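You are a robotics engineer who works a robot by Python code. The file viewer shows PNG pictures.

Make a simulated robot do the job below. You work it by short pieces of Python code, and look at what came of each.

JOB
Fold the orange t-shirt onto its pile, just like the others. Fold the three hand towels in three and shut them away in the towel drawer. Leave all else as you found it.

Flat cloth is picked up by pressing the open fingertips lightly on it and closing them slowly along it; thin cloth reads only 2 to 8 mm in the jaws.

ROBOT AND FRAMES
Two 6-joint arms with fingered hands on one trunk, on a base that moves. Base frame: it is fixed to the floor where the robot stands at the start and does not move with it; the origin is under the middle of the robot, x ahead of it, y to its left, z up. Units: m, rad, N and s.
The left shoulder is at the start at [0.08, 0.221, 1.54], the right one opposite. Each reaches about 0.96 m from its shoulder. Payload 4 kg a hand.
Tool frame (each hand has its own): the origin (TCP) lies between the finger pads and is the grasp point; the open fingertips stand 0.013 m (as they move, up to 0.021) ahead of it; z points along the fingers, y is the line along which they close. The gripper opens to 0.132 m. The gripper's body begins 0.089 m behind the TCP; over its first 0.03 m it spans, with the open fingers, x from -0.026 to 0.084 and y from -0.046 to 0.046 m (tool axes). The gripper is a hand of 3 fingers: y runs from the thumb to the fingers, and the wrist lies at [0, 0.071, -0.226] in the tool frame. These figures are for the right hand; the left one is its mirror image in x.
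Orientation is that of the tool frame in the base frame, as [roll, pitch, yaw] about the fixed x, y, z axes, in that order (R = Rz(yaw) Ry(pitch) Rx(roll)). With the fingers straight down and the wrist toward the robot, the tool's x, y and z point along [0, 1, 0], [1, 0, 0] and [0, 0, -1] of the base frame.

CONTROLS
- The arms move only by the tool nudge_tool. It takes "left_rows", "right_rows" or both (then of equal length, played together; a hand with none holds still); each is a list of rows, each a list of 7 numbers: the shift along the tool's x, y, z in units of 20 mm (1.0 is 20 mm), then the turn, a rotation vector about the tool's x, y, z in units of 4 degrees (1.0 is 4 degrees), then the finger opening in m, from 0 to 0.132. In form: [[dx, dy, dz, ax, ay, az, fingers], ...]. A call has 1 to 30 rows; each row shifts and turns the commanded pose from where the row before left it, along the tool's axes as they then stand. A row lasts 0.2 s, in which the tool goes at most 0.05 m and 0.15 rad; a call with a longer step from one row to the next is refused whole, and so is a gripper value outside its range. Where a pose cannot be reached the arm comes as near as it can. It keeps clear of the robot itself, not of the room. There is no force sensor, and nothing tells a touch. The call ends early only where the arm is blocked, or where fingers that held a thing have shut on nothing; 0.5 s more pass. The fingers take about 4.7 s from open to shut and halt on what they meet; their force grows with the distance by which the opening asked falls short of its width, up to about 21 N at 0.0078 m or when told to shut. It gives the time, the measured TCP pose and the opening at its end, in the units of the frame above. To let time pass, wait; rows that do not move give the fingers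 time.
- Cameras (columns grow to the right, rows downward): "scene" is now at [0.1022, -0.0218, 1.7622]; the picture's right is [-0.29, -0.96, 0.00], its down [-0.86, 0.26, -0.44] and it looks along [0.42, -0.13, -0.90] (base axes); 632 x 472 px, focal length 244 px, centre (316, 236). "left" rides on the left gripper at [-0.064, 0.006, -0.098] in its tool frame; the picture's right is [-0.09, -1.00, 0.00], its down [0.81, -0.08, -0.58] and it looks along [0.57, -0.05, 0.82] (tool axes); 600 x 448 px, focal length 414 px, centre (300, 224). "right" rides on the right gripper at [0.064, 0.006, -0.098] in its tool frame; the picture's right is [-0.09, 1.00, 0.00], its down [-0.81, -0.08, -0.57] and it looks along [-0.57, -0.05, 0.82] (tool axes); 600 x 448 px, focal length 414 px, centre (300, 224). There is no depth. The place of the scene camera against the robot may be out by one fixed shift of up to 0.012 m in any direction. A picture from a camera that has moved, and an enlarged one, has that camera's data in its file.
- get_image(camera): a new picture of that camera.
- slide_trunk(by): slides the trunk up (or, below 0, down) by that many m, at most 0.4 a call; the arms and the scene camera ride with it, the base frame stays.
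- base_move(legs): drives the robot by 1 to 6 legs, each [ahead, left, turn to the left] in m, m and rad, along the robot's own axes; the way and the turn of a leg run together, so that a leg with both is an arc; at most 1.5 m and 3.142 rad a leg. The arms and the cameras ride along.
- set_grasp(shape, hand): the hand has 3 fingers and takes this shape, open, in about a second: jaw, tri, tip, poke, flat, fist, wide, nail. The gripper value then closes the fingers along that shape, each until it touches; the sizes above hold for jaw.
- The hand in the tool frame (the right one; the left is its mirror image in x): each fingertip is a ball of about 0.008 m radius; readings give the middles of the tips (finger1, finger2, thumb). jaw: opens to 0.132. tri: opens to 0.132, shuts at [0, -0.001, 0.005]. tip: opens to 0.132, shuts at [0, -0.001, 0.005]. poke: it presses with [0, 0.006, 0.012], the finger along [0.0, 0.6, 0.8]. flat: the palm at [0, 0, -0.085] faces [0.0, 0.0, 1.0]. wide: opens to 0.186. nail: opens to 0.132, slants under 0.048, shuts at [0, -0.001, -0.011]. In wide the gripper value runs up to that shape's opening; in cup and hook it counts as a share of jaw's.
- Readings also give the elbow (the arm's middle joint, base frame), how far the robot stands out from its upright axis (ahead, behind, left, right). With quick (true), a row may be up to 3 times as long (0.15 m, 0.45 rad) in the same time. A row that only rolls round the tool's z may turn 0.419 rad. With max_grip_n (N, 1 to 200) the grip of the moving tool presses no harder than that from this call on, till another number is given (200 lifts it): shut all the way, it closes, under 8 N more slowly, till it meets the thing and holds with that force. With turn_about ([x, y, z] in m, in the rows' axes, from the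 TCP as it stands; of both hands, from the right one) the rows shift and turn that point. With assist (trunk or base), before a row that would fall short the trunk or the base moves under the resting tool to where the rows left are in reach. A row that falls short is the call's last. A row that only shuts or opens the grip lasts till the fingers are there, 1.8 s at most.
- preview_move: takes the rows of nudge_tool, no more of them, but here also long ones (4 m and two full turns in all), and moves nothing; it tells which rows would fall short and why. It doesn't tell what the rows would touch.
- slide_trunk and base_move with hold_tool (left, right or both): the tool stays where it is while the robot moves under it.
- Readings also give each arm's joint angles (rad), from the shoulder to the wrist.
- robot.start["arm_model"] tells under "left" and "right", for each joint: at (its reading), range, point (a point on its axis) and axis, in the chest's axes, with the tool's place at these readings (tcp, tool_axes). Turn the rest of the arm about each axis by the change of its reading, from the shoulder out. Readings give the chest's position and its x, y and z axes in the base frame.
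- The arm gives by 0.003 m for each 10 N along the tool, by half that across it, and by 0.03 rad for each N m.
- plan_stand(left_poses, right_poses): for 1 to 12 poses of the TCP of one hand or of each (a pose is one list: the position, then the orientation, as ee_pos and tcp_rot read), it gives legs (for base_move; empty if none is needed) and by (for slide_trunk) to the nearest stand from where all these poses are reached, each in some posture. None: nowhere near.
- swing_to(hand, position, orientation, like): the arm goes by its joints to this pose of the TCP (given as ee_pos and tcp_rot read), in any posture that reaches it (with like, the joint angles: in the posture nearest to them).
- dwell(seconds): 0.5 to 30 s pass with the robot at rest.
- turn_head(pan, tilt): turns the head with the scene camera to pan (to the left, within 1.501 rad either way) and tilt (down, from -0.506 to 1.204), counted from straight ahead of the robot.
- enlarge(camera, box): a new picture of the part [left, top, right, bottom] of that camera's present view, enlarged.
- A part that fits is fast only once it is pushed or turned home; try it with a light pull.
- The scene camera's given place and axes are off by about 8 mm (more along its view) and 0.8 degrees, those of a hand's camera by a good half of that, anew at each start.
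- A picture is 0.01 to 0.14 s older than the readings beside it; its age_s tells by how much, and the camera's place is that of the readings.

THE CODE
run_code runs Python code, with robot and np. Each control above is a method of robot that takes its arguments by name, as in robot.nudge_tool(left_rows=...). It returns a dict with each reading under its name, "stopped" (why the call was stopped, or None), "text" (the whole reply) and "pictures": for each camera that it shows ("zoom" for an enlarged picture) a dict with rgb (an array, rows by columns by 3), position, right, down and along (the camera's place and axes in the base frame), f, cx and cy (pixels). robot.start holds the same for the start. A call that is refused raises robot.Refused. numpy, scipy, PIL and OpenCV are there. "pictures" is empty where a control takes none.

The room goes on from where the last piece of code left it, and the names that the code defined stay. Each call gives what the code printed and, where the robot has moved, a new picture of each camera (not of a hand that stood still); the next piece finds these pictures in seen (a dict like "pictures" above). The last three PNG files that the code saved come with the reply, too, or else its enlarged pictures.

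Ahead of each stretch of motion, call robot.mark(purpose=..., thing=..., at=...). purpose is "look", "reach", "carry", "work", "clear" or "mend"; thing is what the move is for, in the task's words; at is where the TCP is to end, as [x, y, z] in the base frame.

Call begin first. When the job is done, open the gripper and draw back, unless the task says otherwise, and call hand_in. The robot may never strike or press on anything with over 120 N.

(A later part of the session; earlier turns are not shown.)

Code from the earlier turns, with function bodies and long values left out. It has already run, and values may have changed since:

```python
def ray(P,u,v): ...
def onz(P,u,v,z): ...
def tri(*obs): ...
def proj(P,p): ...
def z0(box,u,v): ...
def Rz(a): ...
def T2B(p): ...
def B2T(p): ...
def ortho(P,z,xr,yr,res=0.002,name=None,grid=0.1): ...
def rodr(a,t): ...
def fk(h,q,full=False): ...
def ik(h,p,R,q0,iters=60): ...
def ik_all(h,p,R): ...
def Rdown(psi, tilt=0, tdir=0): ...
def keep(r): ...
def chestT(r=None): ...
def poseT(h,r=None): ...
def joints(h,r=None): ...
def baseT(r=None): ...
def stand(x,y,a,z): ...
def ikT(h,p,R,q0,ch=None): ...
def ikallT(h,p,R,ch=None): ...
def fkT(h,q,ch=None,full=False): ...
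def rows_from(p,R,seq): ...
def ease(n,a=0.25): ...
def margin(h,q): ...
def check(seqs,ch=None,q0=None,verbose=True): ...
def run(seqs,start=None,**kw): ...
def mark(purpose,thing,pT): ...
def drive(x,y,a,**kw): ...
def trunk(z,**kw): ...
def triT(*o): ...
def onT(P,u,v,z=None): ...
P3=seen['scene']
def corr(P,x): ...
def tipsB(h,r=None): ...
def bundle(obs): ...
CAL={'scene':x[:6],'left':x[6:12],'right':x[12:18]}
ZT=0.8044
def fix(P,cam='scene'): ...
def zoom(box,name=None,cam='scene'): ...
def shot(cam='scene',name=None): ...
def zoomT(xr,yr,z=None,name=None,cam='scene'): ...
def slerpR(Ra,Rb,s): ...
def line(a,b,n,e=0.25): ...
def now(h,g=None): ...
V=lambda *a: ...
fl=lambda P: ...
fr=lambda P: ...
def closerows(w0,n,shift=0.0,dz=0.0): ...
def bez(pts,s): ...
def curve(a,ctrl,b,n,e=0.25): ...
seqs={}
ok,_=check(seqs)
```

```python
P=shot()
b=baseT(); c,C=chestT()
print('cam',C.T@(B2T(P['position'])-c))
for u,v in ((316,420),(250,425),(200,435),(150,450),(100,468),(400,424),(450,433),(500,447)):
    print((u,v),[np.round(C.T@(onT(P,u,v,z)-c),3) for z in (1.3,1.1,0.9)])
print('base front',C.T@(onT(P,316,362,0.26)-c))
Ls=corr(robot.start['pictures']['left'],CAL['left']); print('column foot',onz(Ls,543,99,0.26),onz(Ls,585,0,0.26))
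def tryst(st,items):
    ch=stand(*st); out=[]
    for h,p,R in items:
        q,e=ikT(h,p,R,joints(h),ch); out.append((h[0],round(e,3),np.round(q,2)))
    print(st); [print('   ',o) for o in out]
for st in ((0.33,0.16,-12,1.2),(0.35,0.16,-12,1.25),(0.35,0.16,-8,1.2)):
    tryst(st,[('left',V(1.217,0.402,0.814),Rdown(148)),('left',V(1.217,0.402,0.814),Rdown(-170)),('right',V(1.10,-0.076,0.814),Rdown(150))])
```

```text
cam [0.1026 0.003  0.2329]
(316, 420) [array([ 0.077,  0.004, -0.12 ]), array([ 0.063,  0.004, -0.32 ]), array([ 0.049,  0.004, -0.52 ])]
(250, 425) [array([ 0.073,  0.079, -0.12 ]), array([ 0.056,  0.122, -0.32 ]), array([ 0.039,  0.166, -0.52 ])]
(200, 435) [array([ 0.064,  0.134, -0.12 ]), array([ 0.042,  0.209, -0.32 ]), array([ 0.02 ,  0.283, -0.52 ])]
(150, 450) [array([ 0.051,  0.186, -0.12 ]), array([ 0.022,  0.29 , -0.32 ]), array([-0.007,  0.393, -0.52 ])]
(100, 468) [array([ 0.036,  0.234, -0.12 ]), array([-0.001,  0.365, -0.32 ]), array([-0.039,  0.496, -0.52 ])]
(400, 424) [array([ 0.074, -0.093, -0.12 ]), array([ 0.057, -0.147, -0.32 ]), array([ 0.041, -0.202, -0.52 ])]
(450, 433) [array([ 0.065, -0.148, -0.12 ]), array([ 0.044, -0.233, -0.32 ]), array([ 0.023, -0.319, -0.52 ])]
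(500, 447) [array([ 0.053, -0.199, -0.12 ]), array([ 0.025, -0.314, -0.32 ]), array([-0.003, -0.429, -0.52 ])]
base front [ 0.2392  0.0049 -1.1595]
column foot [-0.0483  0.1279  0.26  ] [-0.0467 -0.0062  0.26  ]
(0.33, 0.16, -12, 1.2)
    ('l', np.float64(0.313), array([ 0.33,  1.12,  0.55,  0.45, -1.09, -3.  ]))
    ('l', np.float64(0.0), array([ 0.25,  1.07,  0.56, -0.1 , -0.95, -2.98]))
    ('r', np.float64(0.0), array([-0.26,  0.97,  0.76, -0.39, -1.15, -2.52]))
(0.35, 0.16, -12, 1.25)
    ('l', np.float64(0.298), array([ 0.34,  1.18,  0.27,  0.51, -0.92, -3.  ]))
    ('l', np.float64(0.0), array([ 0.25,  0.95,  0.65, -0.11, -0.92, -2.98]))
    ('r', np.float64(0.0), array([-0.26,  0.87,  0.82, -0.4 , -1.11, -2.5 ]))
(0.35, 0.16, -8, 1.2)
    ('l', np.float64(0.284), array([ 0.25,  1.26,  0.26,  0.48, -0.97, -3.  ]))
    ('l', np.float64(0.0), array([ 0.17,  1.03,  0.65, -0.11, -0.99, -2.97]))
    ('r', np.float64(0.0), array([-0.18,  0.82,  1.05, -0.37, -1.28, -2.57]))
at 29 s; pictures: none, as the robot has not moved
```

```python
st=(0.39,0.25,-8,1.29)
tryst(st,[('left',V(1.222,0.408,0.814),Rdown(-167)),('right',V(1.096,-0.073,0.814),Rdown(152)),('left',V(1.03,0.408,0.98),Rdown(-160,10,0)),('left',V(0.86,0.408,0.84),Rdown(-155,20,0)),('right',V(0.985,-0.073,0.83),Rdown(152,20,0))])
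ch=stand(*st)
q,e=ikT('left',V(0.86,0.408,0.84),Rdown(-155,20,0),joints('left'),ch); print(fkT('left',q,ch,True)[2])
mark('reach','orange t-shirt',V(1.17,0.39,0.908))
r=drive(*st[:3])
if not r['stopped']:
    r=trunk(st[3],hold_tool='both')
print(r['text']); print(poseT('left')[0],poseT('right')[0])
```

```text
(0.39, 0.25, -8, 1.29)
    ('l', np.float64(0.0), array([ 0.04,  0.87,  0.69, -0.27, -0.91, -2.72]))
    ('r', np.float64(0.0), array([-0.04,  0.63,  1.13, -0.27, -1.12, -2.72]))
    ('l', np.float64(0.0), array([-0.03,  0.39,  2.04, -0.35, -1.62, -2.76]))
    ('l', np.float64(0.0), array([-0.21, -0.35,  2.34, -0.62, -1.16, -2.3 ]))
    ('r', np.float64(0.0), array([ 0.01,  0.12,  1.85, -0.22, -0.97, -2.71]))
[array([0.502 , 0.4582, 1.3938]), array([0.5022, 0.4581, 1.2902]), array([0.4146, 0.4898, 0.9249]), array([0.5231, 0.4505, 0.935 ]), array([0.7226, 0.3781, 1.0302]), array([0.7792, 0.3971, 0.9937])]
base [ 0.3923  0.2452 -7.9277] [0.82, 0.29, 0.34, 0.31]
chest [0.3262, 0.3308, 1.2929]
time_s: 33.8
left_ee_pos: [1.0483, 0.6635, 0.9101]
left_tcp_rot: [-3.138, 0.0, -0.972]
left_gripper_width: 0.045
left_shape: jaw
left_fingertips: [[-0.0121, 0.0312, 0.0047], [0.012, 0.0309, 0.0045], [0.0002, -0.0303, 0.0042]]
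left_joint angles: [0.009, 0.733, 0.0, 1.239, -0.319, -1.339, -2.677]
left_elbow: [0.657, 0.587, 1.04]
right_ee_pos: [1.005, 0.1684, 0.9029]
right_tcp_rot: [2.977, -0.057, -1.804]
right_gripper_width: 0.0448
right_shape: jaw
right_fingertips: [[0.0119, 0.0302, 0.0053], [-0.0121, 0.0298, 0.0049], [0.0004, -0.0314, 0.0035]]
right_joint angles: [-0.03, 0.585, 0.0, 1.51, -0.229, -1.599, -2.861]
right_elbow: [0.659, 0.149, 1.001]
trunk travel left (down, up): [-0.543, 0.297]
robot x, y, heading: [0.3235, 0.3306, 0.099]
stands out: [0.82, 0.29, 0.34, 0.31]
chest position: [0.3262, 0.3308, 1.2929]
chest axes: [[0.9953, 0.0972, -0.0038], [-0.0972, 0.9953, -0.0001], [0.0038, 0.0004, 1.0]]
head pan, tilt: [0.0, 1.0]
[1.1749 0.3984 0.9101] [ 1.0164 -0.0726  0.9029]
at 34 s; pictures: scene, right, left
```

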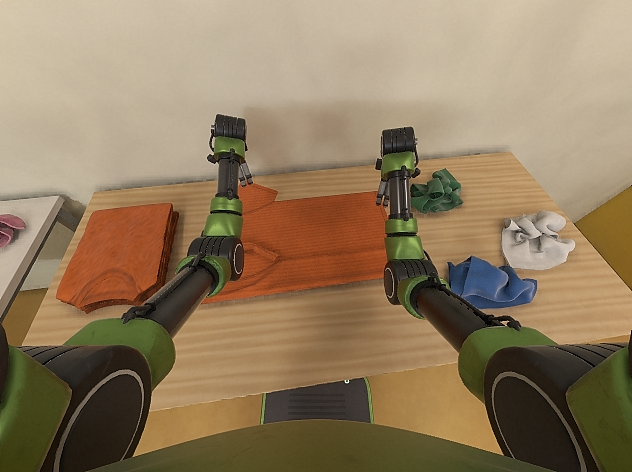

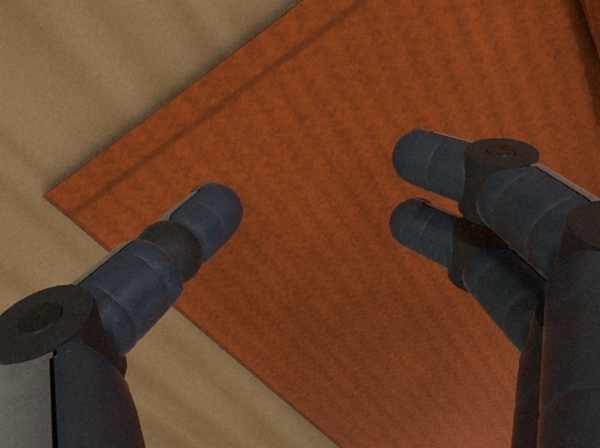

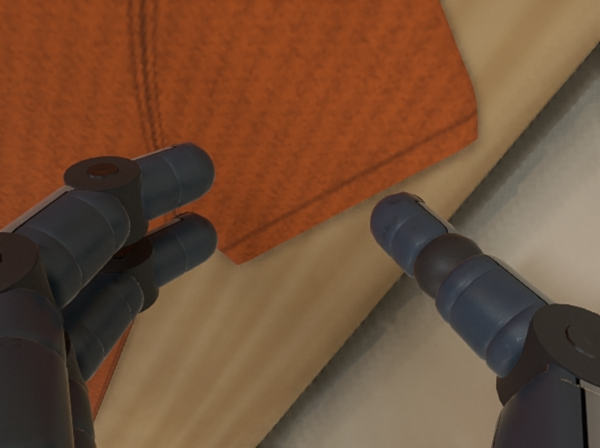

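```python
Lp=fl(seen['left']);Rp=fr(seen['right'])
tip=onT(Lp,479,139); hem=onT(Rp,43,195); print(tip,onT(Lp,239,265),hem)
def ydir(psi): return V(np.cos(np.radians(psi)),np.sin(np.radians(psi)),0)
ZP=0.8135
pl=tip+ydir(-167)*0.047; pl[2]=ZP
pr=hem+V(-0.012,0.015,0)+ydir(152)*0.030; pr[2]=ZP
tg={'left':(pl,Rdown(-167),0.042),'right':(pr,Rdown(152),0.042)}
print(pl,pr)
def approach(h,t,n=7,up=0.05,a=None):
    a=a or now(h,t[2]); top=(t[0]-t[1][:,2]*0.008,t[1],t[2])
    return curve(a,[t[0]-t[1][:,2]*up],top,n)+line(top,t,2)
seqs={h:approach(h,tg[h]) for h in tg}
ok,_=check(seqs)
if ok:
    mark('reach','orange t-shirt',pl); r=run(seqs)
    for h in tg: print(r[h+'_fingertips'])
```

```text
[1.2727 0.4216 0.8044] [1.1897 0.285  0.8044] [ 1.1351 -0.1082  0.8044]
[1.2269 0.411  0.8135] [ 1.0966 -0.0791  0.8135]
left n 9 ikerr 0.0000 maxstep 0.10 margins [1.82 1.26 0.59 2.55 0.7  0.27] min|j6| 0.87
right n 9 ikerr 0.0000 maxstep 0.08 margins [1.83 1.51 1.08 2.59 0.45 0.15] min|j6| 1.11
left at [1.2271 0.411  0.8151] err mm [ 0.2 -0.   1.6] rot 0.003 w 0.0436 t 36.2
right at [ 1.0964 -0.0788  0.8157] err mm [-0.2  0.3  2.2] rot 0.000 w 0.0436 t 36.2
[[-0.0114, 0.0297, 0.0045], [0.0118, 0.029, 0.0044], [0.0001, -0.0305, 0.0039]]
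[[0.0122, 0.0287, 0.0058], [-0.0128, 0.0298, 0.0045], [-0.0003, -0.03, 0.0043]]
at 36 s; pictures: scene, right, left
```

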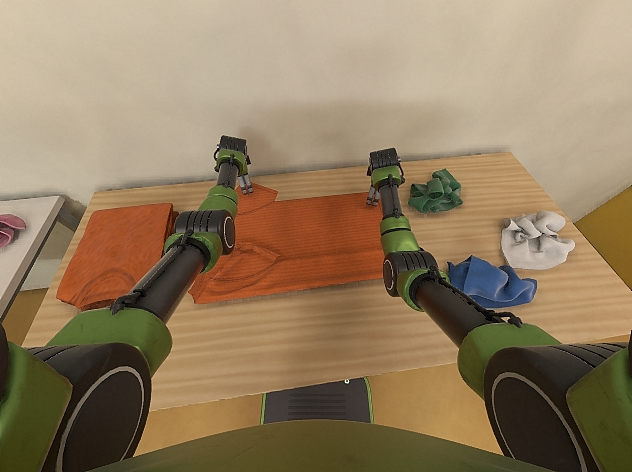

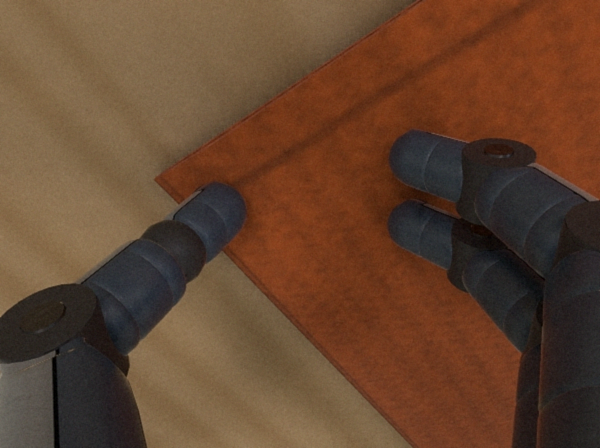

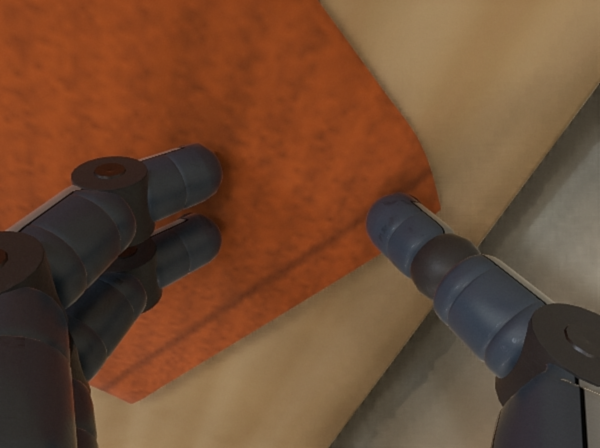

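```python
mark('work','orange t-shirt',pl)
r=keep(robot.nudge_tool(left_rows=closerows(0.042,10,0.012),right_rows=closerows(0.042,10,0.012)))
for h in ('left','right'): print(poseT(h)[0],r[h+'_gripper_width'],r[h+'_fingertips'])
```

```text
[1.2156 0.4083 0.813 ] 0.0076 [[-0.0121, 0.0063, 0.0033], [0.0116, 0.0064, 0.0034], [0.0, -0.0049, -0.0005]]
[ 1.086  -0.0736  0.8136] 0.0096 [[0.0116, 0.0083, 0.0029], [-0.0113, 0.0067, 0.0027], [0.0002, -0.0057, 0.0015]]
at 39 s; pictures: scene, right, left
```

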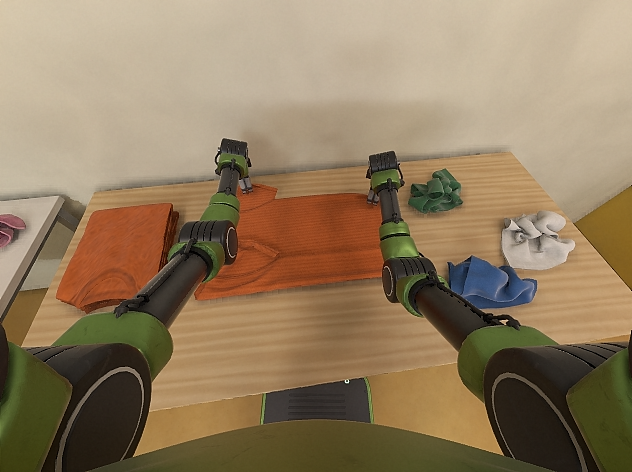

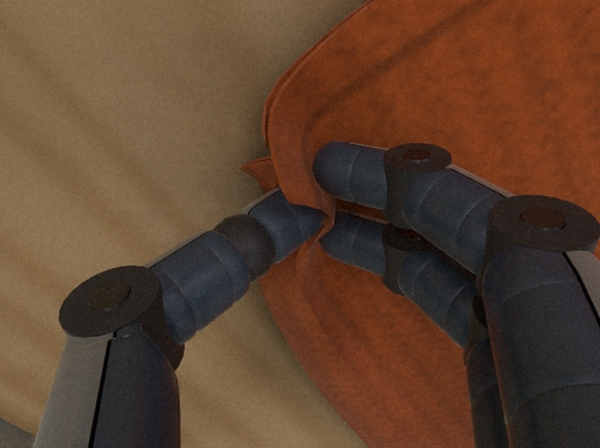

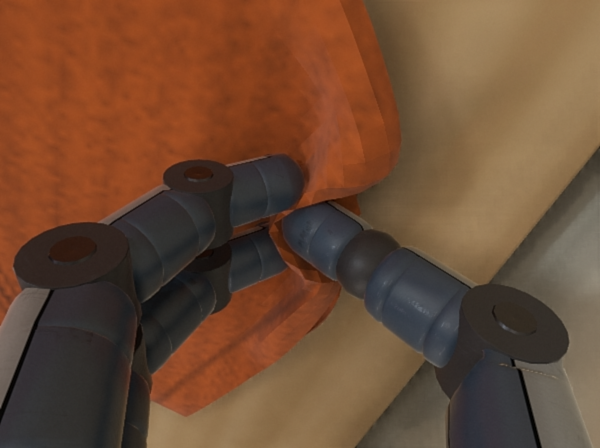

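```python
seqs={'left':curve(now('left',0),[V(1.19,0.405,1.0),V(0.93,0.405,1.02)],(V(0.885,0.405,0.845),Rdown(-158,20,0),0),18,0.15),
      'right':curve(now('right',0),[V(1.08,-0.075,0.875),V(1.01,-0.075,0.885)],(V(0.992,-0.075,0.832),Rdown(152,15,0),0),18,0.15)}
ok,Q=check(seqs)
print(min(fkT('left',q,None,True)[2][2][2] for q in Q['left']))
if ok:
    mark('work','orange t-shirt',seqs['left'][-1][0]); r=run(seqs)
    Z=zoomT((0.65,1.2),(-0.2,0.65),name='a.png'); _=ortho(Z,ZT+0.005,(0.55,1.3),(-0.2,0.7),0.0012,'b.png')
```

```text
left n 18 ikerr 0.0000 maxstep 0.16 margins [1.71 0.87 0.22 2.31 0.46 0.22] min|j6| 0.96
right n 18 ikerr 0.0000 maxstep 0.05 margins [1.82 1.34 0.78 2.59 0.78 0.24] min|j6| 1.07
0.9158036591764207
left at [0.8839 0.4057 0.8443] err mm [-1.1  0.7 -0.7] rot 0.006 w 0.0076 t 42.7
right at [ 0.9915 -0.0749  0.8313] err mm [-0.5  0.1 -0.7] rot 0.004 w 0.009 t 42.7
at 43 s; pictures: scene, right, left, a.png, b.png
```

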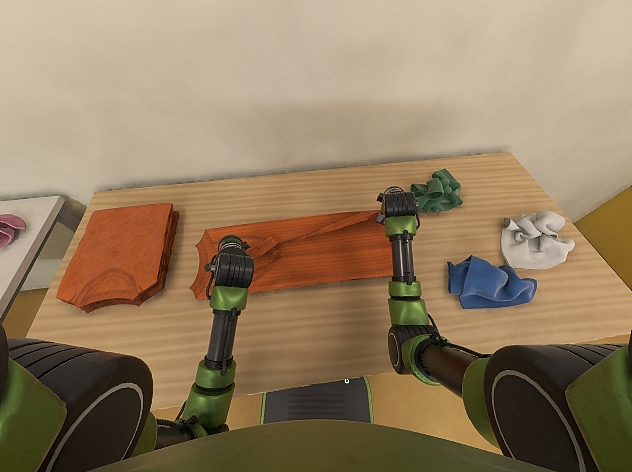

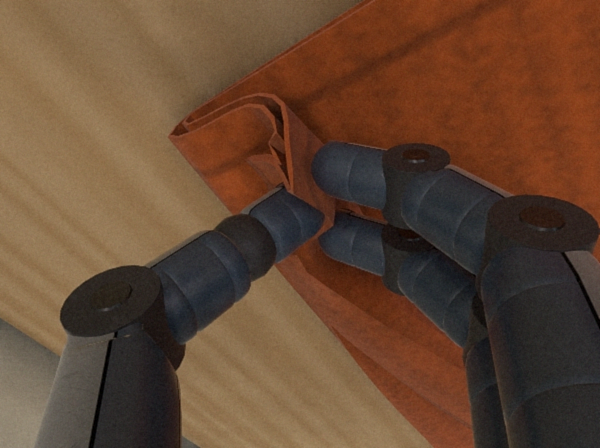

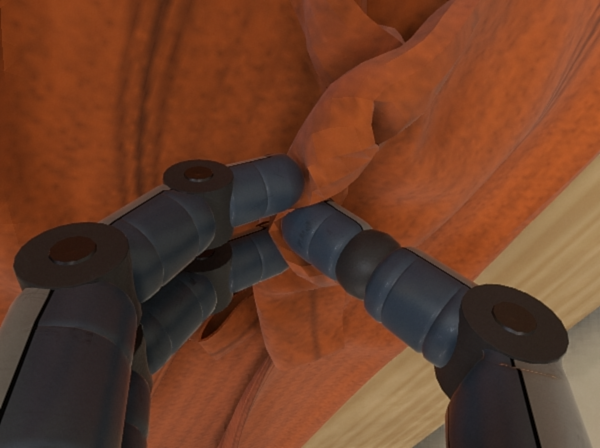

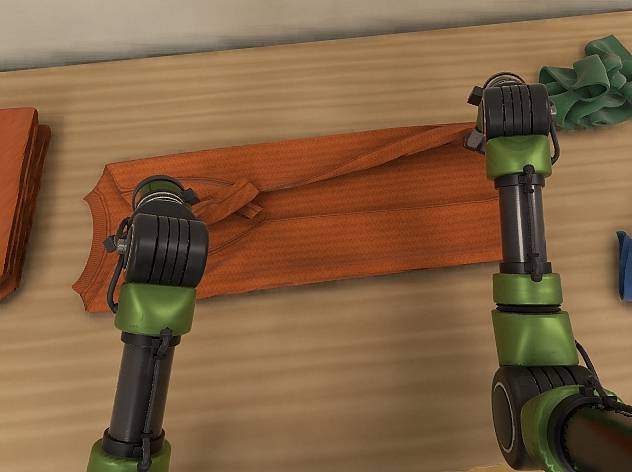

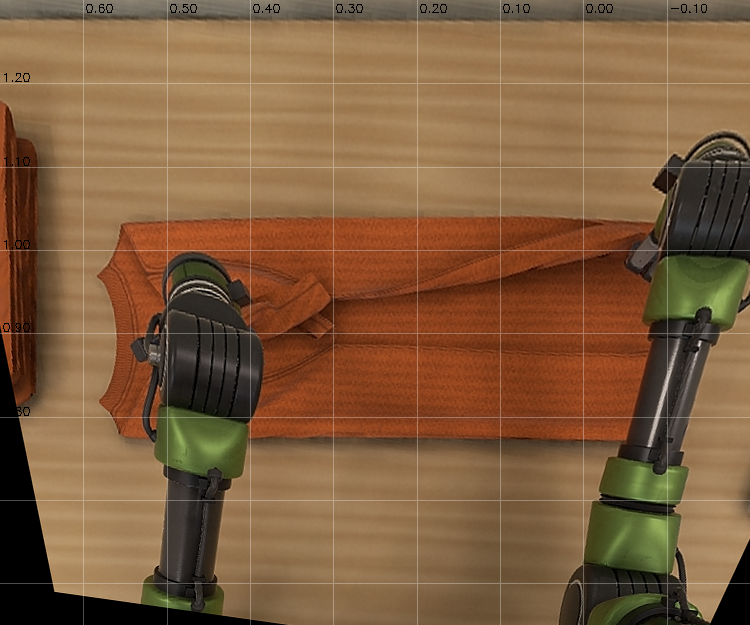

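```python
seqs={}
for h in ('left','right'):
    a=now(h,0.008); b=(a[0]+V(-0.012,0,0.008),a[1],0.045); c=(a[0]+V(-0.01,0,0.085),a[1],0.05)
    seqs[h]=line(a,b,7,0.01)+line(b,c,4)
ok,_=check(seqs)
if ok:
    mark('clear','orange t-shirt',seqs['left'][-1][0]); r=run(seqs)
    Z=zoomT((0.65,1.2),(-0.2,0.65),name='a.png')
```

```text
left n 11 ikerr 0.0000 maxstep 0.07 margins [1.7  0.84 0.07 2.32 0.62 0.44] min|j6| 1.13
right n 11 ikerr 0.0000 maxstep 0.06 margins [1.86 1.32 0.6  2.63 0.7  0.22] min|j6| 1.07
left at [0.8737 0.405  0.9303] err mm [-0.2 -0.7  1. ] rot 0.000 w 0.0482 t 45.6
right at [ 0.9812 -0.0751  0.9169] err mm [-0.2 -0.2  0.6] rot 0.002 w 0.0492 t 45.6
at 46 s; pictures: scene, right, left, a.png
```

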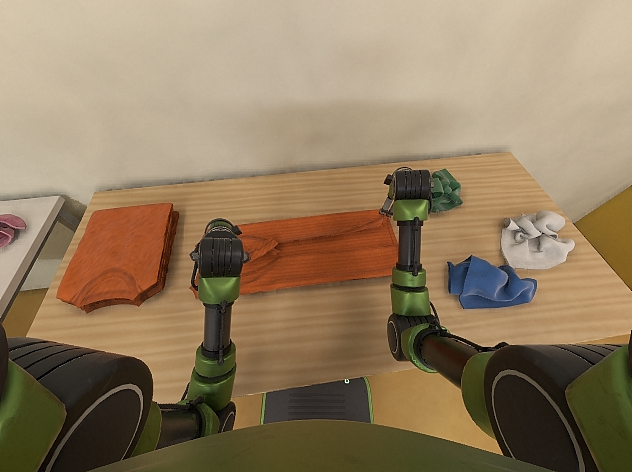

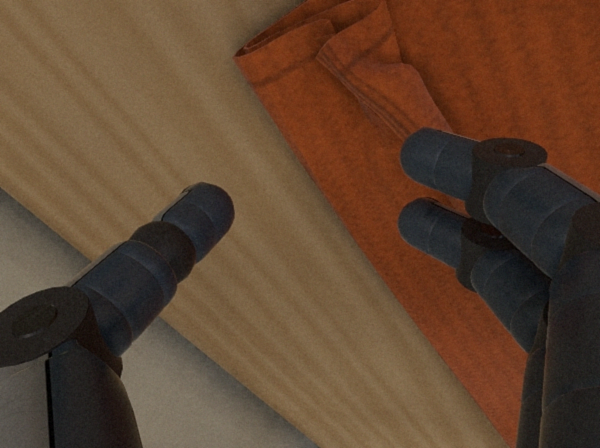

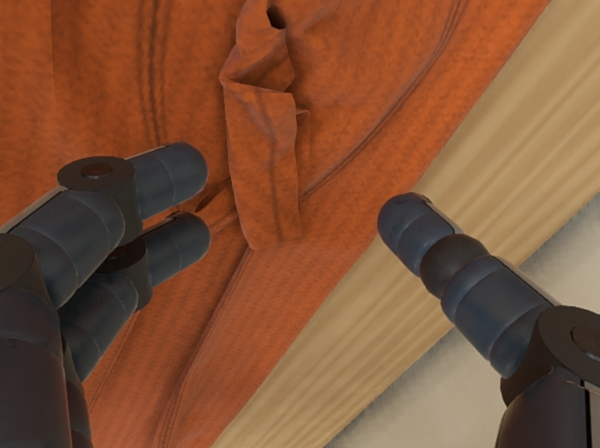

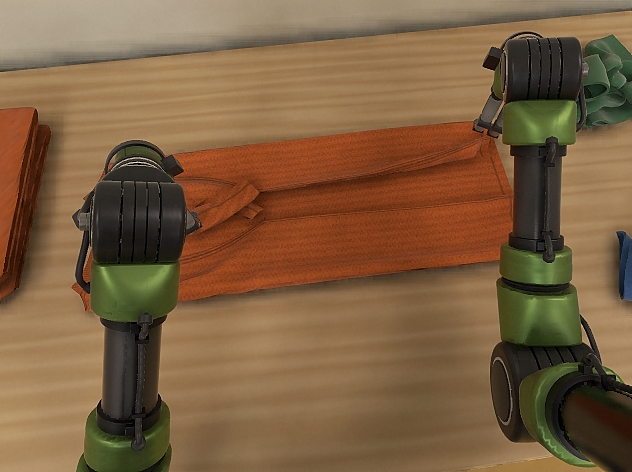

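```python
Lp=fl(seen['left']);Rp=fr(seen['right'])
print('hem cuff edge',onT(Rp,318,55,0.818),onT(Rp,405,140,0.818),'crest',onT(Rp,388,5,0.818),onT(Rp,450,130,0.818),'fold',onT(Rp,235,58,0.812))
print('sleeve cuff edge',onT(Lp,297,100,0.825),onT(Lp,302,235,0.825),'crest',onT(Lp,222,80,0.825),onT(Lp,250,250,0.825))
Za=zoomT((0.78,1.05),(0.22,0.5),name='a.png')
Zb=zoom([200,0,500,224],'b.png','right'); Zc=zoom([100,0,450,280],'c.png','left')
```

```text
hem cuff edge [ 0.9941 -0.0903  0.818 ] [ 0.9784 -0.0326  0.818 ] crest [ 0.9578 -0.0928  0.818 ] [ 0.9573 -0.0281  0.818 ] fold [ 1.0337 -0.1086  0.812 ]
sleeve cuff edge [0.9149 0.4025 0.825 ] [0.9664 0.3144 0.825 ] crest [0.8749 0.3993 0.825 ] [0.9351 0.2944 0.825 ]
at 46 s; pictures: a.png, b.png, c.png
```

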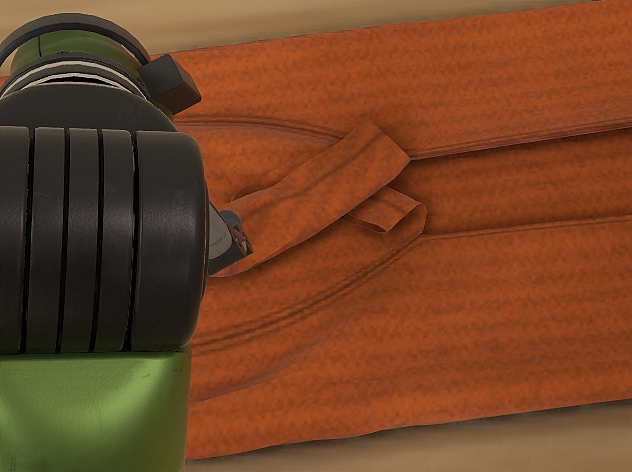

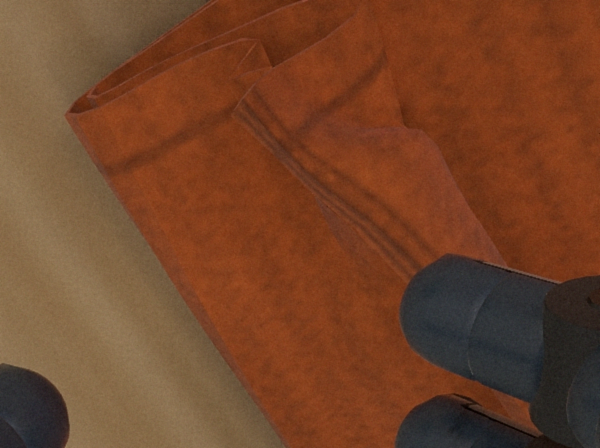

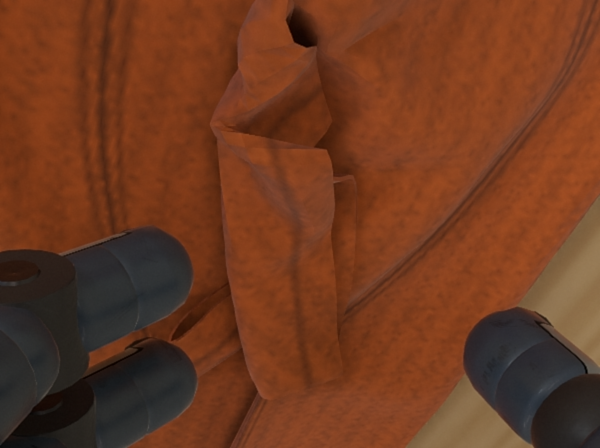

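```python
print(triT((Za,408,160),(Zc,262,398)),triT((Za,368,120),(Zc,342,378)),triT((Za,384,233),(Zc,172,338)))
Zd=zoomT((0.9,1.08),(-0.15,0.1),name='a.png')
for z in (0.81,0.815,0.82): print(proj(Zd,T2B(onT(Zb,235,112,z))),proj(Zd,T2B(onT(Zb,420,130,z))))
```

```text
(array([0.929 , 0.302 , 0.8307]), array([0.0023, 0.0023])) (array([0.955 , 0.3229, 0.8361]), array([0.0017, 0.0017])) (array([0.8877, 0.3184, 0.8224]), array([0.0017, 0.0017]))
[434.1587 187.739 ] [403.2034 256.53  ]
[440.2386 184.1394] [410.058  251.4412]
[446.3891 180.498 ] [416.9856 246.2981]
at 46 s; pictures: a.png
```

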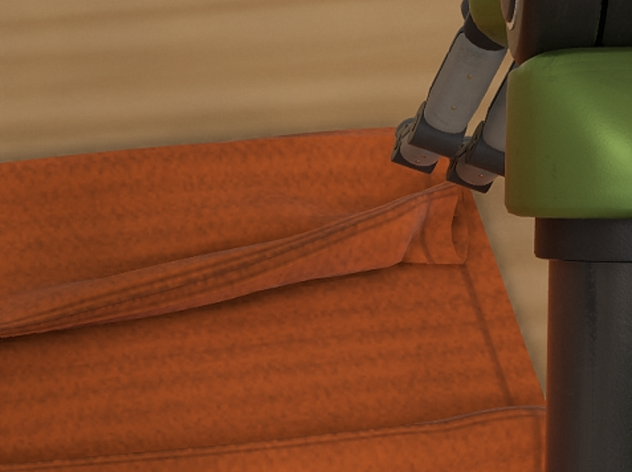

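```python
RL=Rdown(-155,5,0); RR=Rdown(158,5,0)
seqs={}
for h,R_,s0,s1 in (('left',RL,V(0.945,0.392,0.836),V(0.845,0.345,0.832)),('right',RR,V(1.008,-0.068,0.827),V(0.905,-0.068,0.824))):
    a=now(h); b=(s0,R_,0.014); c=(s1,R_,0.014); d=(s1+V(-0.005,0,0.08),R_,0.03)
    seqs[h]=curve(a,[s0+V(0.02,0,0.05)],b,7)+line(b,c,7,0.15)+line(c,d,3)
ok,_=check(seqs)
if ok:
    mark('mend','orange t-shirt',seqs['left'][-4][0]); r=run(seqs)
    Z=zoomT((0.65,1.2),(-0.2,0.65),name='a.png')
```

```text
left n 17 ikerr 0.0000 maxstep 0.09 margins [1.51 1.   0.1  2.27 0.24 0.42] min|j6| 1.41
right n 17 ikerr 0.0000 maxstep 0.09 margins [1.84 1.22 0.45 2.65 0.5  0.06] min|j6| 1.20
left at [0.841  0.3446 0.9122] err mm [ 1.  -0.4  0.2] rot 0.004 w 0.0292 t 50.3
right at [ 0.8995 -0.0676  0.904 ] err mm [-0.5  0.4  0. ] rot 0.008 w 0.0302 t 50.3
at 50 s; pictures: scene, right, left, a.png
```

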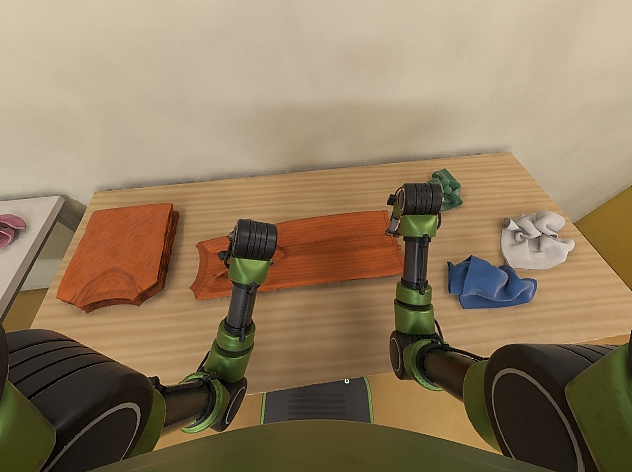

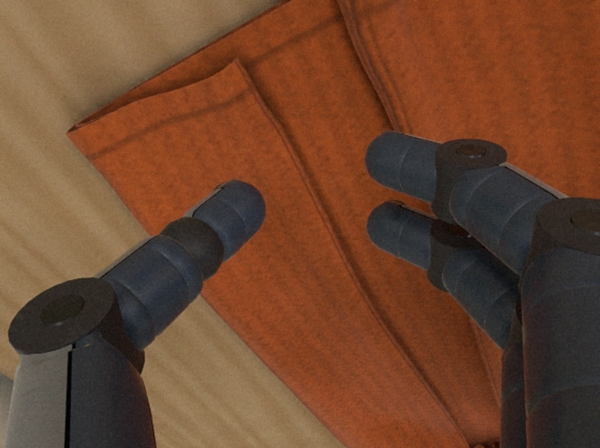

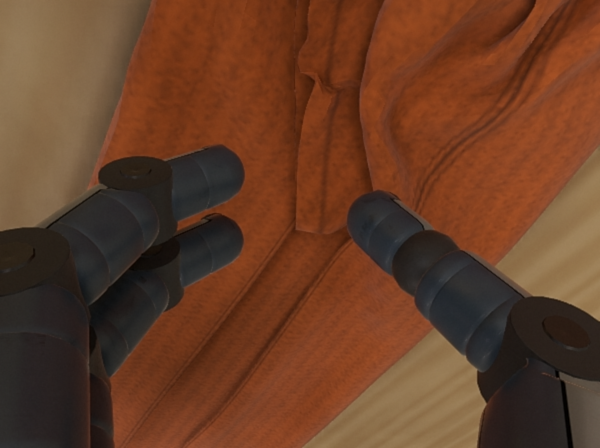

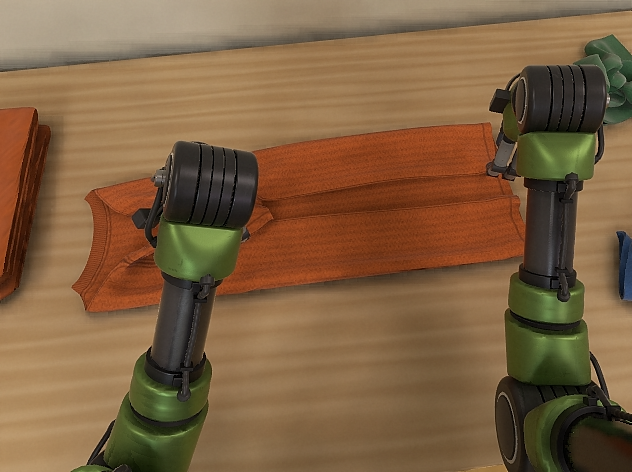

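```python
Lp=fl(seen['left'])
_=ortho(Z,ZT+0.008,(0.65,1.15),(-0.2,0.7),0.001,'a.png')
_=ortho(Lp,0.822,(0.7,1.1),(0.1,0.55),0.0006,'b.png',grid=0.05)
Za=zoomT((0.72,1.08),(0.2,0.62),name='c.png')
```

```text
at 50 s; pictures: a.png, b.png, c.png
```

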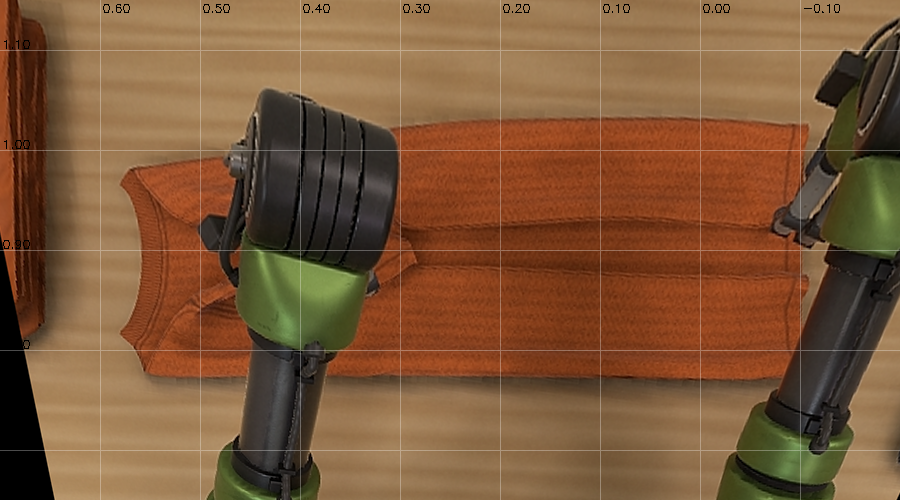

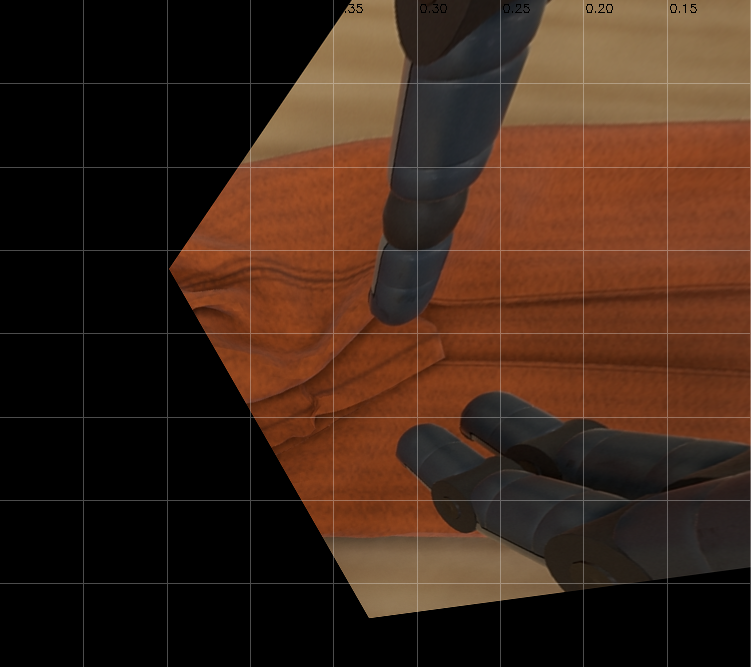

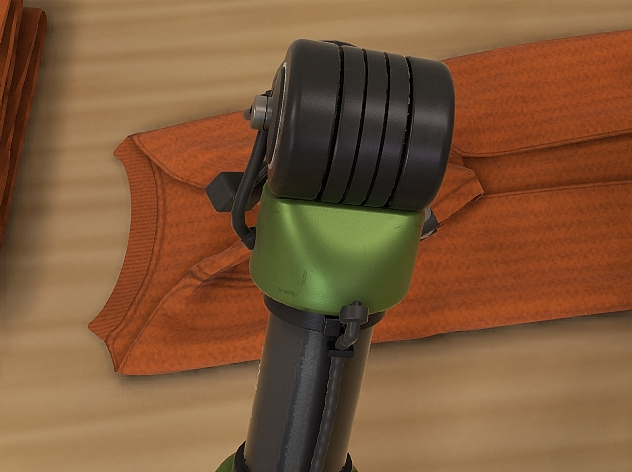

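```python
L5=Lp
t=(V(0.905,0.475,0.89),Rdown(-155,5,0),0.03)
seqs={'left':line(now('left'),t,5)}
ok,_=check(seqs)
if ok:
    mark('mend','orange t-shirt',t[0]); r=run(seqs)
    L6=shot('left'); _=ortho(L6,0.82,(0.75,1.1),(0.25,0.65),0.0006,'b.png',grid=0.05)
    Za=zoomT((0.72,1.08),(0.2,0.62),name='c.png')
```

```text
left n 5 ikerr 0.0000 maxstep 0.12 margins [1.58 1.11 0.18 2.31 0.28 0.23] min|j6| 1.54
left at [0.9051 0.4753 0.8895] err mm [ 0.1  0.3 -0.5] rot 0.004 w 0.0292 t 51.8
at 52 s; pictures: scene, left, b.png, c.png
```

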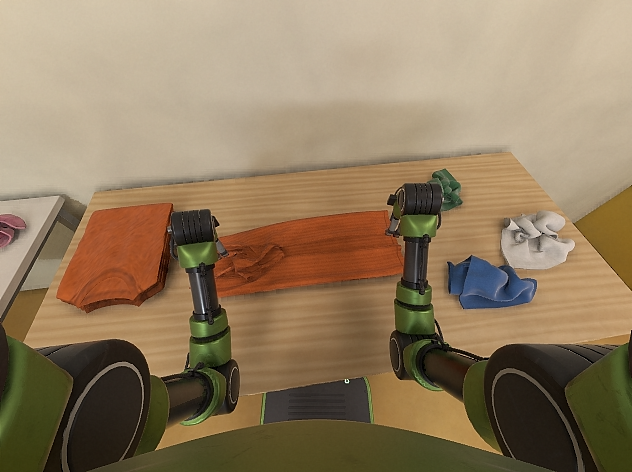

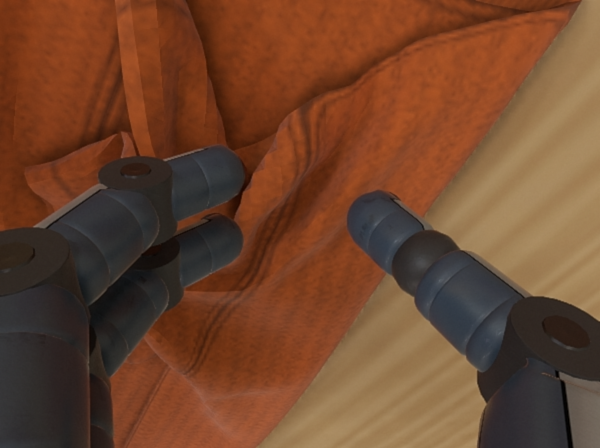

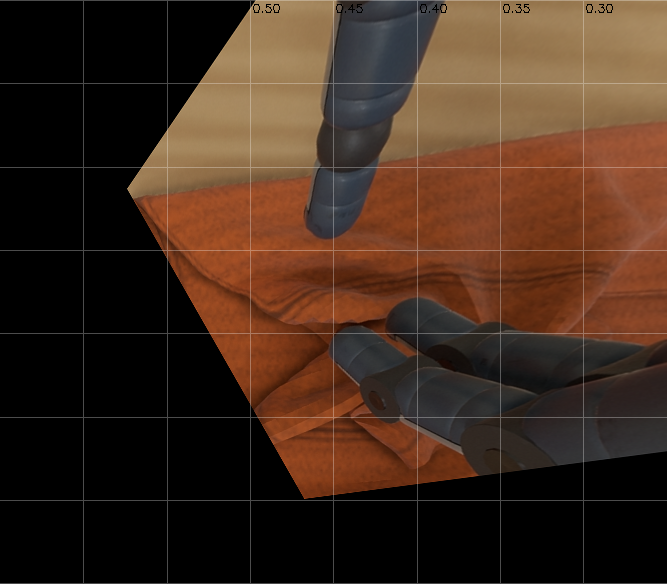

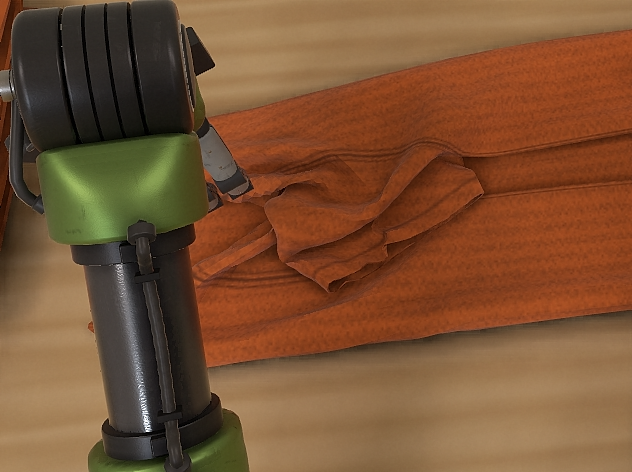

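```python
R_=Rdown(-158,3,0); s0=V(0.928,0.458,0.8245); s1=V(1.0,0.488,0.8225)
a=now('left'); b=(s0,R_,0.014); c=(s1,R_,0.014); d=(s1+V(0.0,0,0.07),R_,0.014)
seqs={'left':curve(a,[s0+V(0,0,0.04)],b,5)+line(b,c,7,0.15)+line(c,d,3)}
ok,_=check(seqs)
if ok:
    mark('mend','orange t-shirt',s1); r=run(seqs)
    Za=zoomT((0.72,1.08),(0.2,0.62),name='c.png')
    L6=shot('left'); _=ortho(L6,0.815,(0.75,1.1),(0.25,0.65),0.0006,'b.png',grid=0.05)
```

```text
left n 15 ikerr 0.0000 maxstep 0.07 margins [1.71 1.14 0.32 2.56 0.48 0.16] min|j6| 1.31
left at [0.9997 0.4881 0.8922] err mm [-0.3  0.1 -0.3] rot 0.006 w 0.014 t 55.4
at 55 s; pictures: scene, left, c.png, b.png
```

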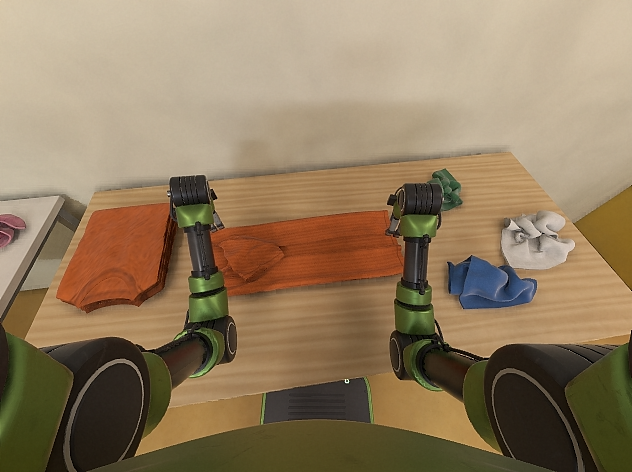

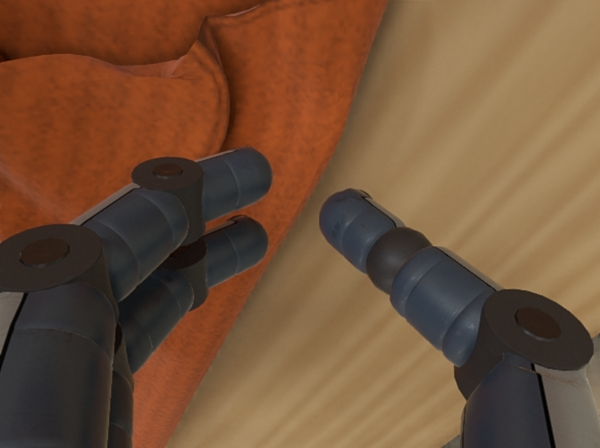

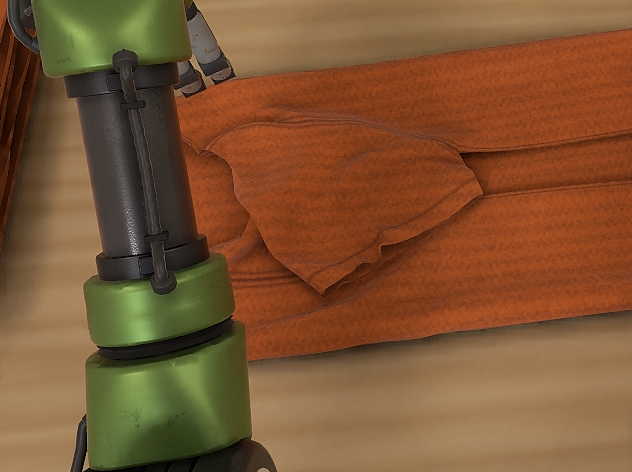

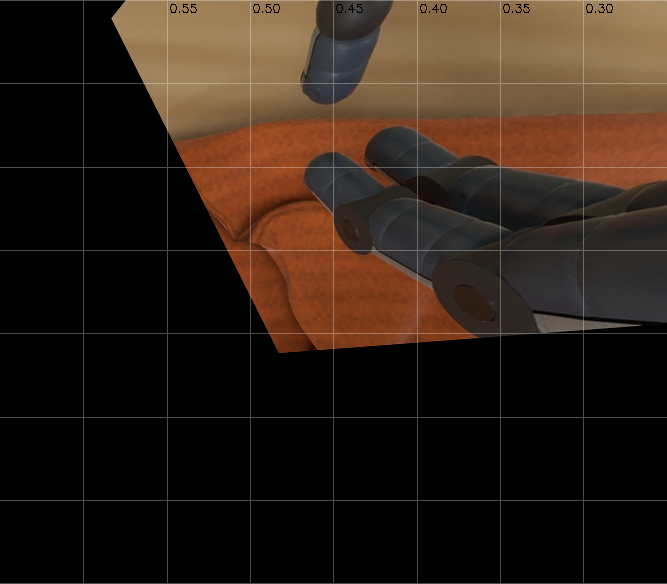

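```python
print('left front leg foot',onT(Ls,272,348,0),'rear',onT(Ls,73,369,0),'side table leg',onT(Ls,99,404,0))
Rs=corr(robot.start['pictures']['right'],CAL['right']); print('right leg foot',onT(Rs,454,112,0))
c0=B2T([0.1615,0.2012,0]); print('base corners',onT(P3,267,400,0.26)-c0,onT(P3,368,400,0.26)-c0)
def segd(a,b,c,d):
    u=b-a;v=d-c;w=a-c;A_=u@u+1e-12;B_=u@v;C_=v@v+1e-12;D_=u@w;E_=v@w;den=A_*C_-B_*B_
    s=np.clip((B_*E_-C_*D_)/den,0,1) if den>1e-12 else 0
    t=np.clip((B_*s+E_)/C_,0,1); s=np.clip((B_*t-D_)/A_,0,1); return np.linalg.norm(w+s*u-t*v)
def caps(h,q,ch=None):
    p,R,pts=fkT(h,q,ch,True); sx=1 if h=='right' else -1
    g=p+R@V(0,0,-0.138); cam=p+R@V(0.064*sx,0.006,-0.098)
    return [(pts[1],pts[2],0.065),(pts[2],pts[4],0.048),(pts[4],pts[4],0.06),(pts[4],g,0.042),(g,p+R@V(0,0,-0.03),0.045),(cam,cam,0.028)]
def armgap(ql,qr,ch=None):
    return min(segd(a,b,c,d)-r1-r2 for a,b,r1 in caps('left',ql,ch) for c,d,r2 in caps('right',qr,ch))
def bodygap(h,q,ch=None):
    c,C=ch or chestT(); cs=caps(h,q,ch); o=[]
    for y in (-0.07,0.07):
        t0=c+C@V(-0.02,y,0.0); t1=c+C@V(-0.03,y,-0.5)
        o+=[segd(a,b,t0,t1)-r1-0.10 for a,b,r1 in cs[1:]]
    return min(o)
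def tablegap(h,q,ch=None):
    o=[]
    for a,b,r1 in caps(h,q,ch)[:4]+caps(h,q,ch)[5:]:
        for s in np.linspace(0,1,5):
            p=a+(b-a)*s; o.append(np.hypot(max(0,0.51-p[0]),max(0,p[2]-0.80))-r1)
    return min(o)
def evalst(st,pairs,q0):
    ch=stand(*st); q=dict(q0); out=[]
    for pr_ in pairs:
        e=0
        for h in pr_: q[h],e_=ikT(h,*pr_[h],q[h],ch); e=max(e,e_)
        out.append((e,min(margin(h,q[h])[[0,1,3,4,5]].min() for h in pr_),min(q[h][2] for h in pr_),armgap(q['left'],q['right'],ch) if len(pr_)>1 else 1,min(bodygap(h,q[h],ch) for h in pr_),min(tablegap(h,q[h],ch) for h in pr_)))
    return np.array(out),q
def pair(y,z,R,Rr=None): return {'left':(V(0.795,y,z),R),'right':(V(1.005,y,z),R if Rr is None else Rr)}
q0={'left':V(0,0.4,1.4,0.7,-1.7,1.5),'right':V(0,0.5,1.2,-0.7,-1.7,-1.6)}
print('err  margin elbow armgap bodygap tablegap')
for st in ((0.34,-0.2,30,1.38),(0.34,-0.1,30,1.38),(0.34,0.0,30,1.38),(0.34,0.1,30,1.38),(0.34,0.25,30,1.38),(0.31,0.0,45,1.38),(0.31,0.15,45,1.38),(0.38,-0.2,15,1.38),(0.38,0.25,15,1.38)):
    o,q=evalst(st,[pair(-0.075,0.82,Rdown(90)),pair(0.22,1.03,Rdown(90)),pair(0.52,0.83,Rdown(90))],q0); print(st);print(np.round(o,2))
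```

```text
left front leg foot [0.574  0.9819 0.    ] rear [1.2736 0.9844 0.    ] side table leg [1.2768 1.2026 0.    ]
right leg foot [ 0.559  -0.7234  0.    ]
base corners [0.0862 0.2306 0.26  ] [ 0.0805 -0.2468  0.26  ]
err  margin elbow armgap bodygap tablegap
(0.34, -0.2, 30, 1.38)
[[0.   0.1  0.87 0.02 0.09 0.09]
 [0.12 0.   0.2  0.01 0.24 0.24]
 [0.33 0.31 0.03 0.14 0.26 0.13]]
(0.34, -0.1, 30, 1.38)
[[ 0.    0.09  1.18 -0.01  0.08  0.09]
 [ 0.09  0.    0.03 -0.01  0.19  0.21]
 [ 0.29  0.18  0.03  0.13  0.27  0.11]]
(0.34, 0.0, 30, 1.38)
[[ 0.    0.15  1.15 -0.05  0.07  0.09]
 [ 0.11  0.    1.   -0.01  0.16  0.2 ]
 [ 0.19  0.11  0.2   0.08  0.27  0.1 ]]
(0.34, 0.1, 30, 1.38)
[[ 0.    0.26  0.84 -0.09  0.08  0.09]
 [ 0.13  0.    1.37 -0.04  0.13  0.2 ]
 [ 0.13  0.05  0.57  0.04  0.2   0.1 ]]
(0.34, 0.25, 30, 1.38)
[[ 0.06  0.46  0.43 -0.07  0.04  0.09]
 [ 0.11  0.    1.64 -0.09  0.1   0.22]
 [ 0.04  0.18  0.19  0.01  0.13  0.1 ]]
(0.31, 0.0, 45, 1.38)
[[ 0.    0.2   0.6  -0.07  0.08  0.09]
 [ 0.13  0.    1.23 -0.02  0.17  0.26]
 [ 0.17  0.05  0.03  0.06  0.29  0.12]]
(0.31, 0.15, 45, 1.38)
[[ 0.05  0.39  0.43 -0.08  0.02  0.09]
 [ 0.12  0.    1.38 -0.07  0.13  0.23]
 [ 0.07  0.3   0.07  0.01  0.22  0.1 ]]
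(0.38, -0.2, 15, 1.38)
[[0.   0.18 0.6  0.03 0.06 0.09]
 [0.18 0.   0.6  0.02 0.22 0.2 ]
 [0.36 0.09 0.43 0.12 0.18 0.11]]
(0.38, 0.25, 15, 1.38)
[[ 0.    0.41  0.54 -0.08  0.08  0.09]
 [ 0.12  0.    1.6  -0.07  0.09  0.18]
 [ 0.07  0.08  0.06  0.01  0.08  0.1 ]]
at 55 s; pictures: none, as the robot has not moved
```

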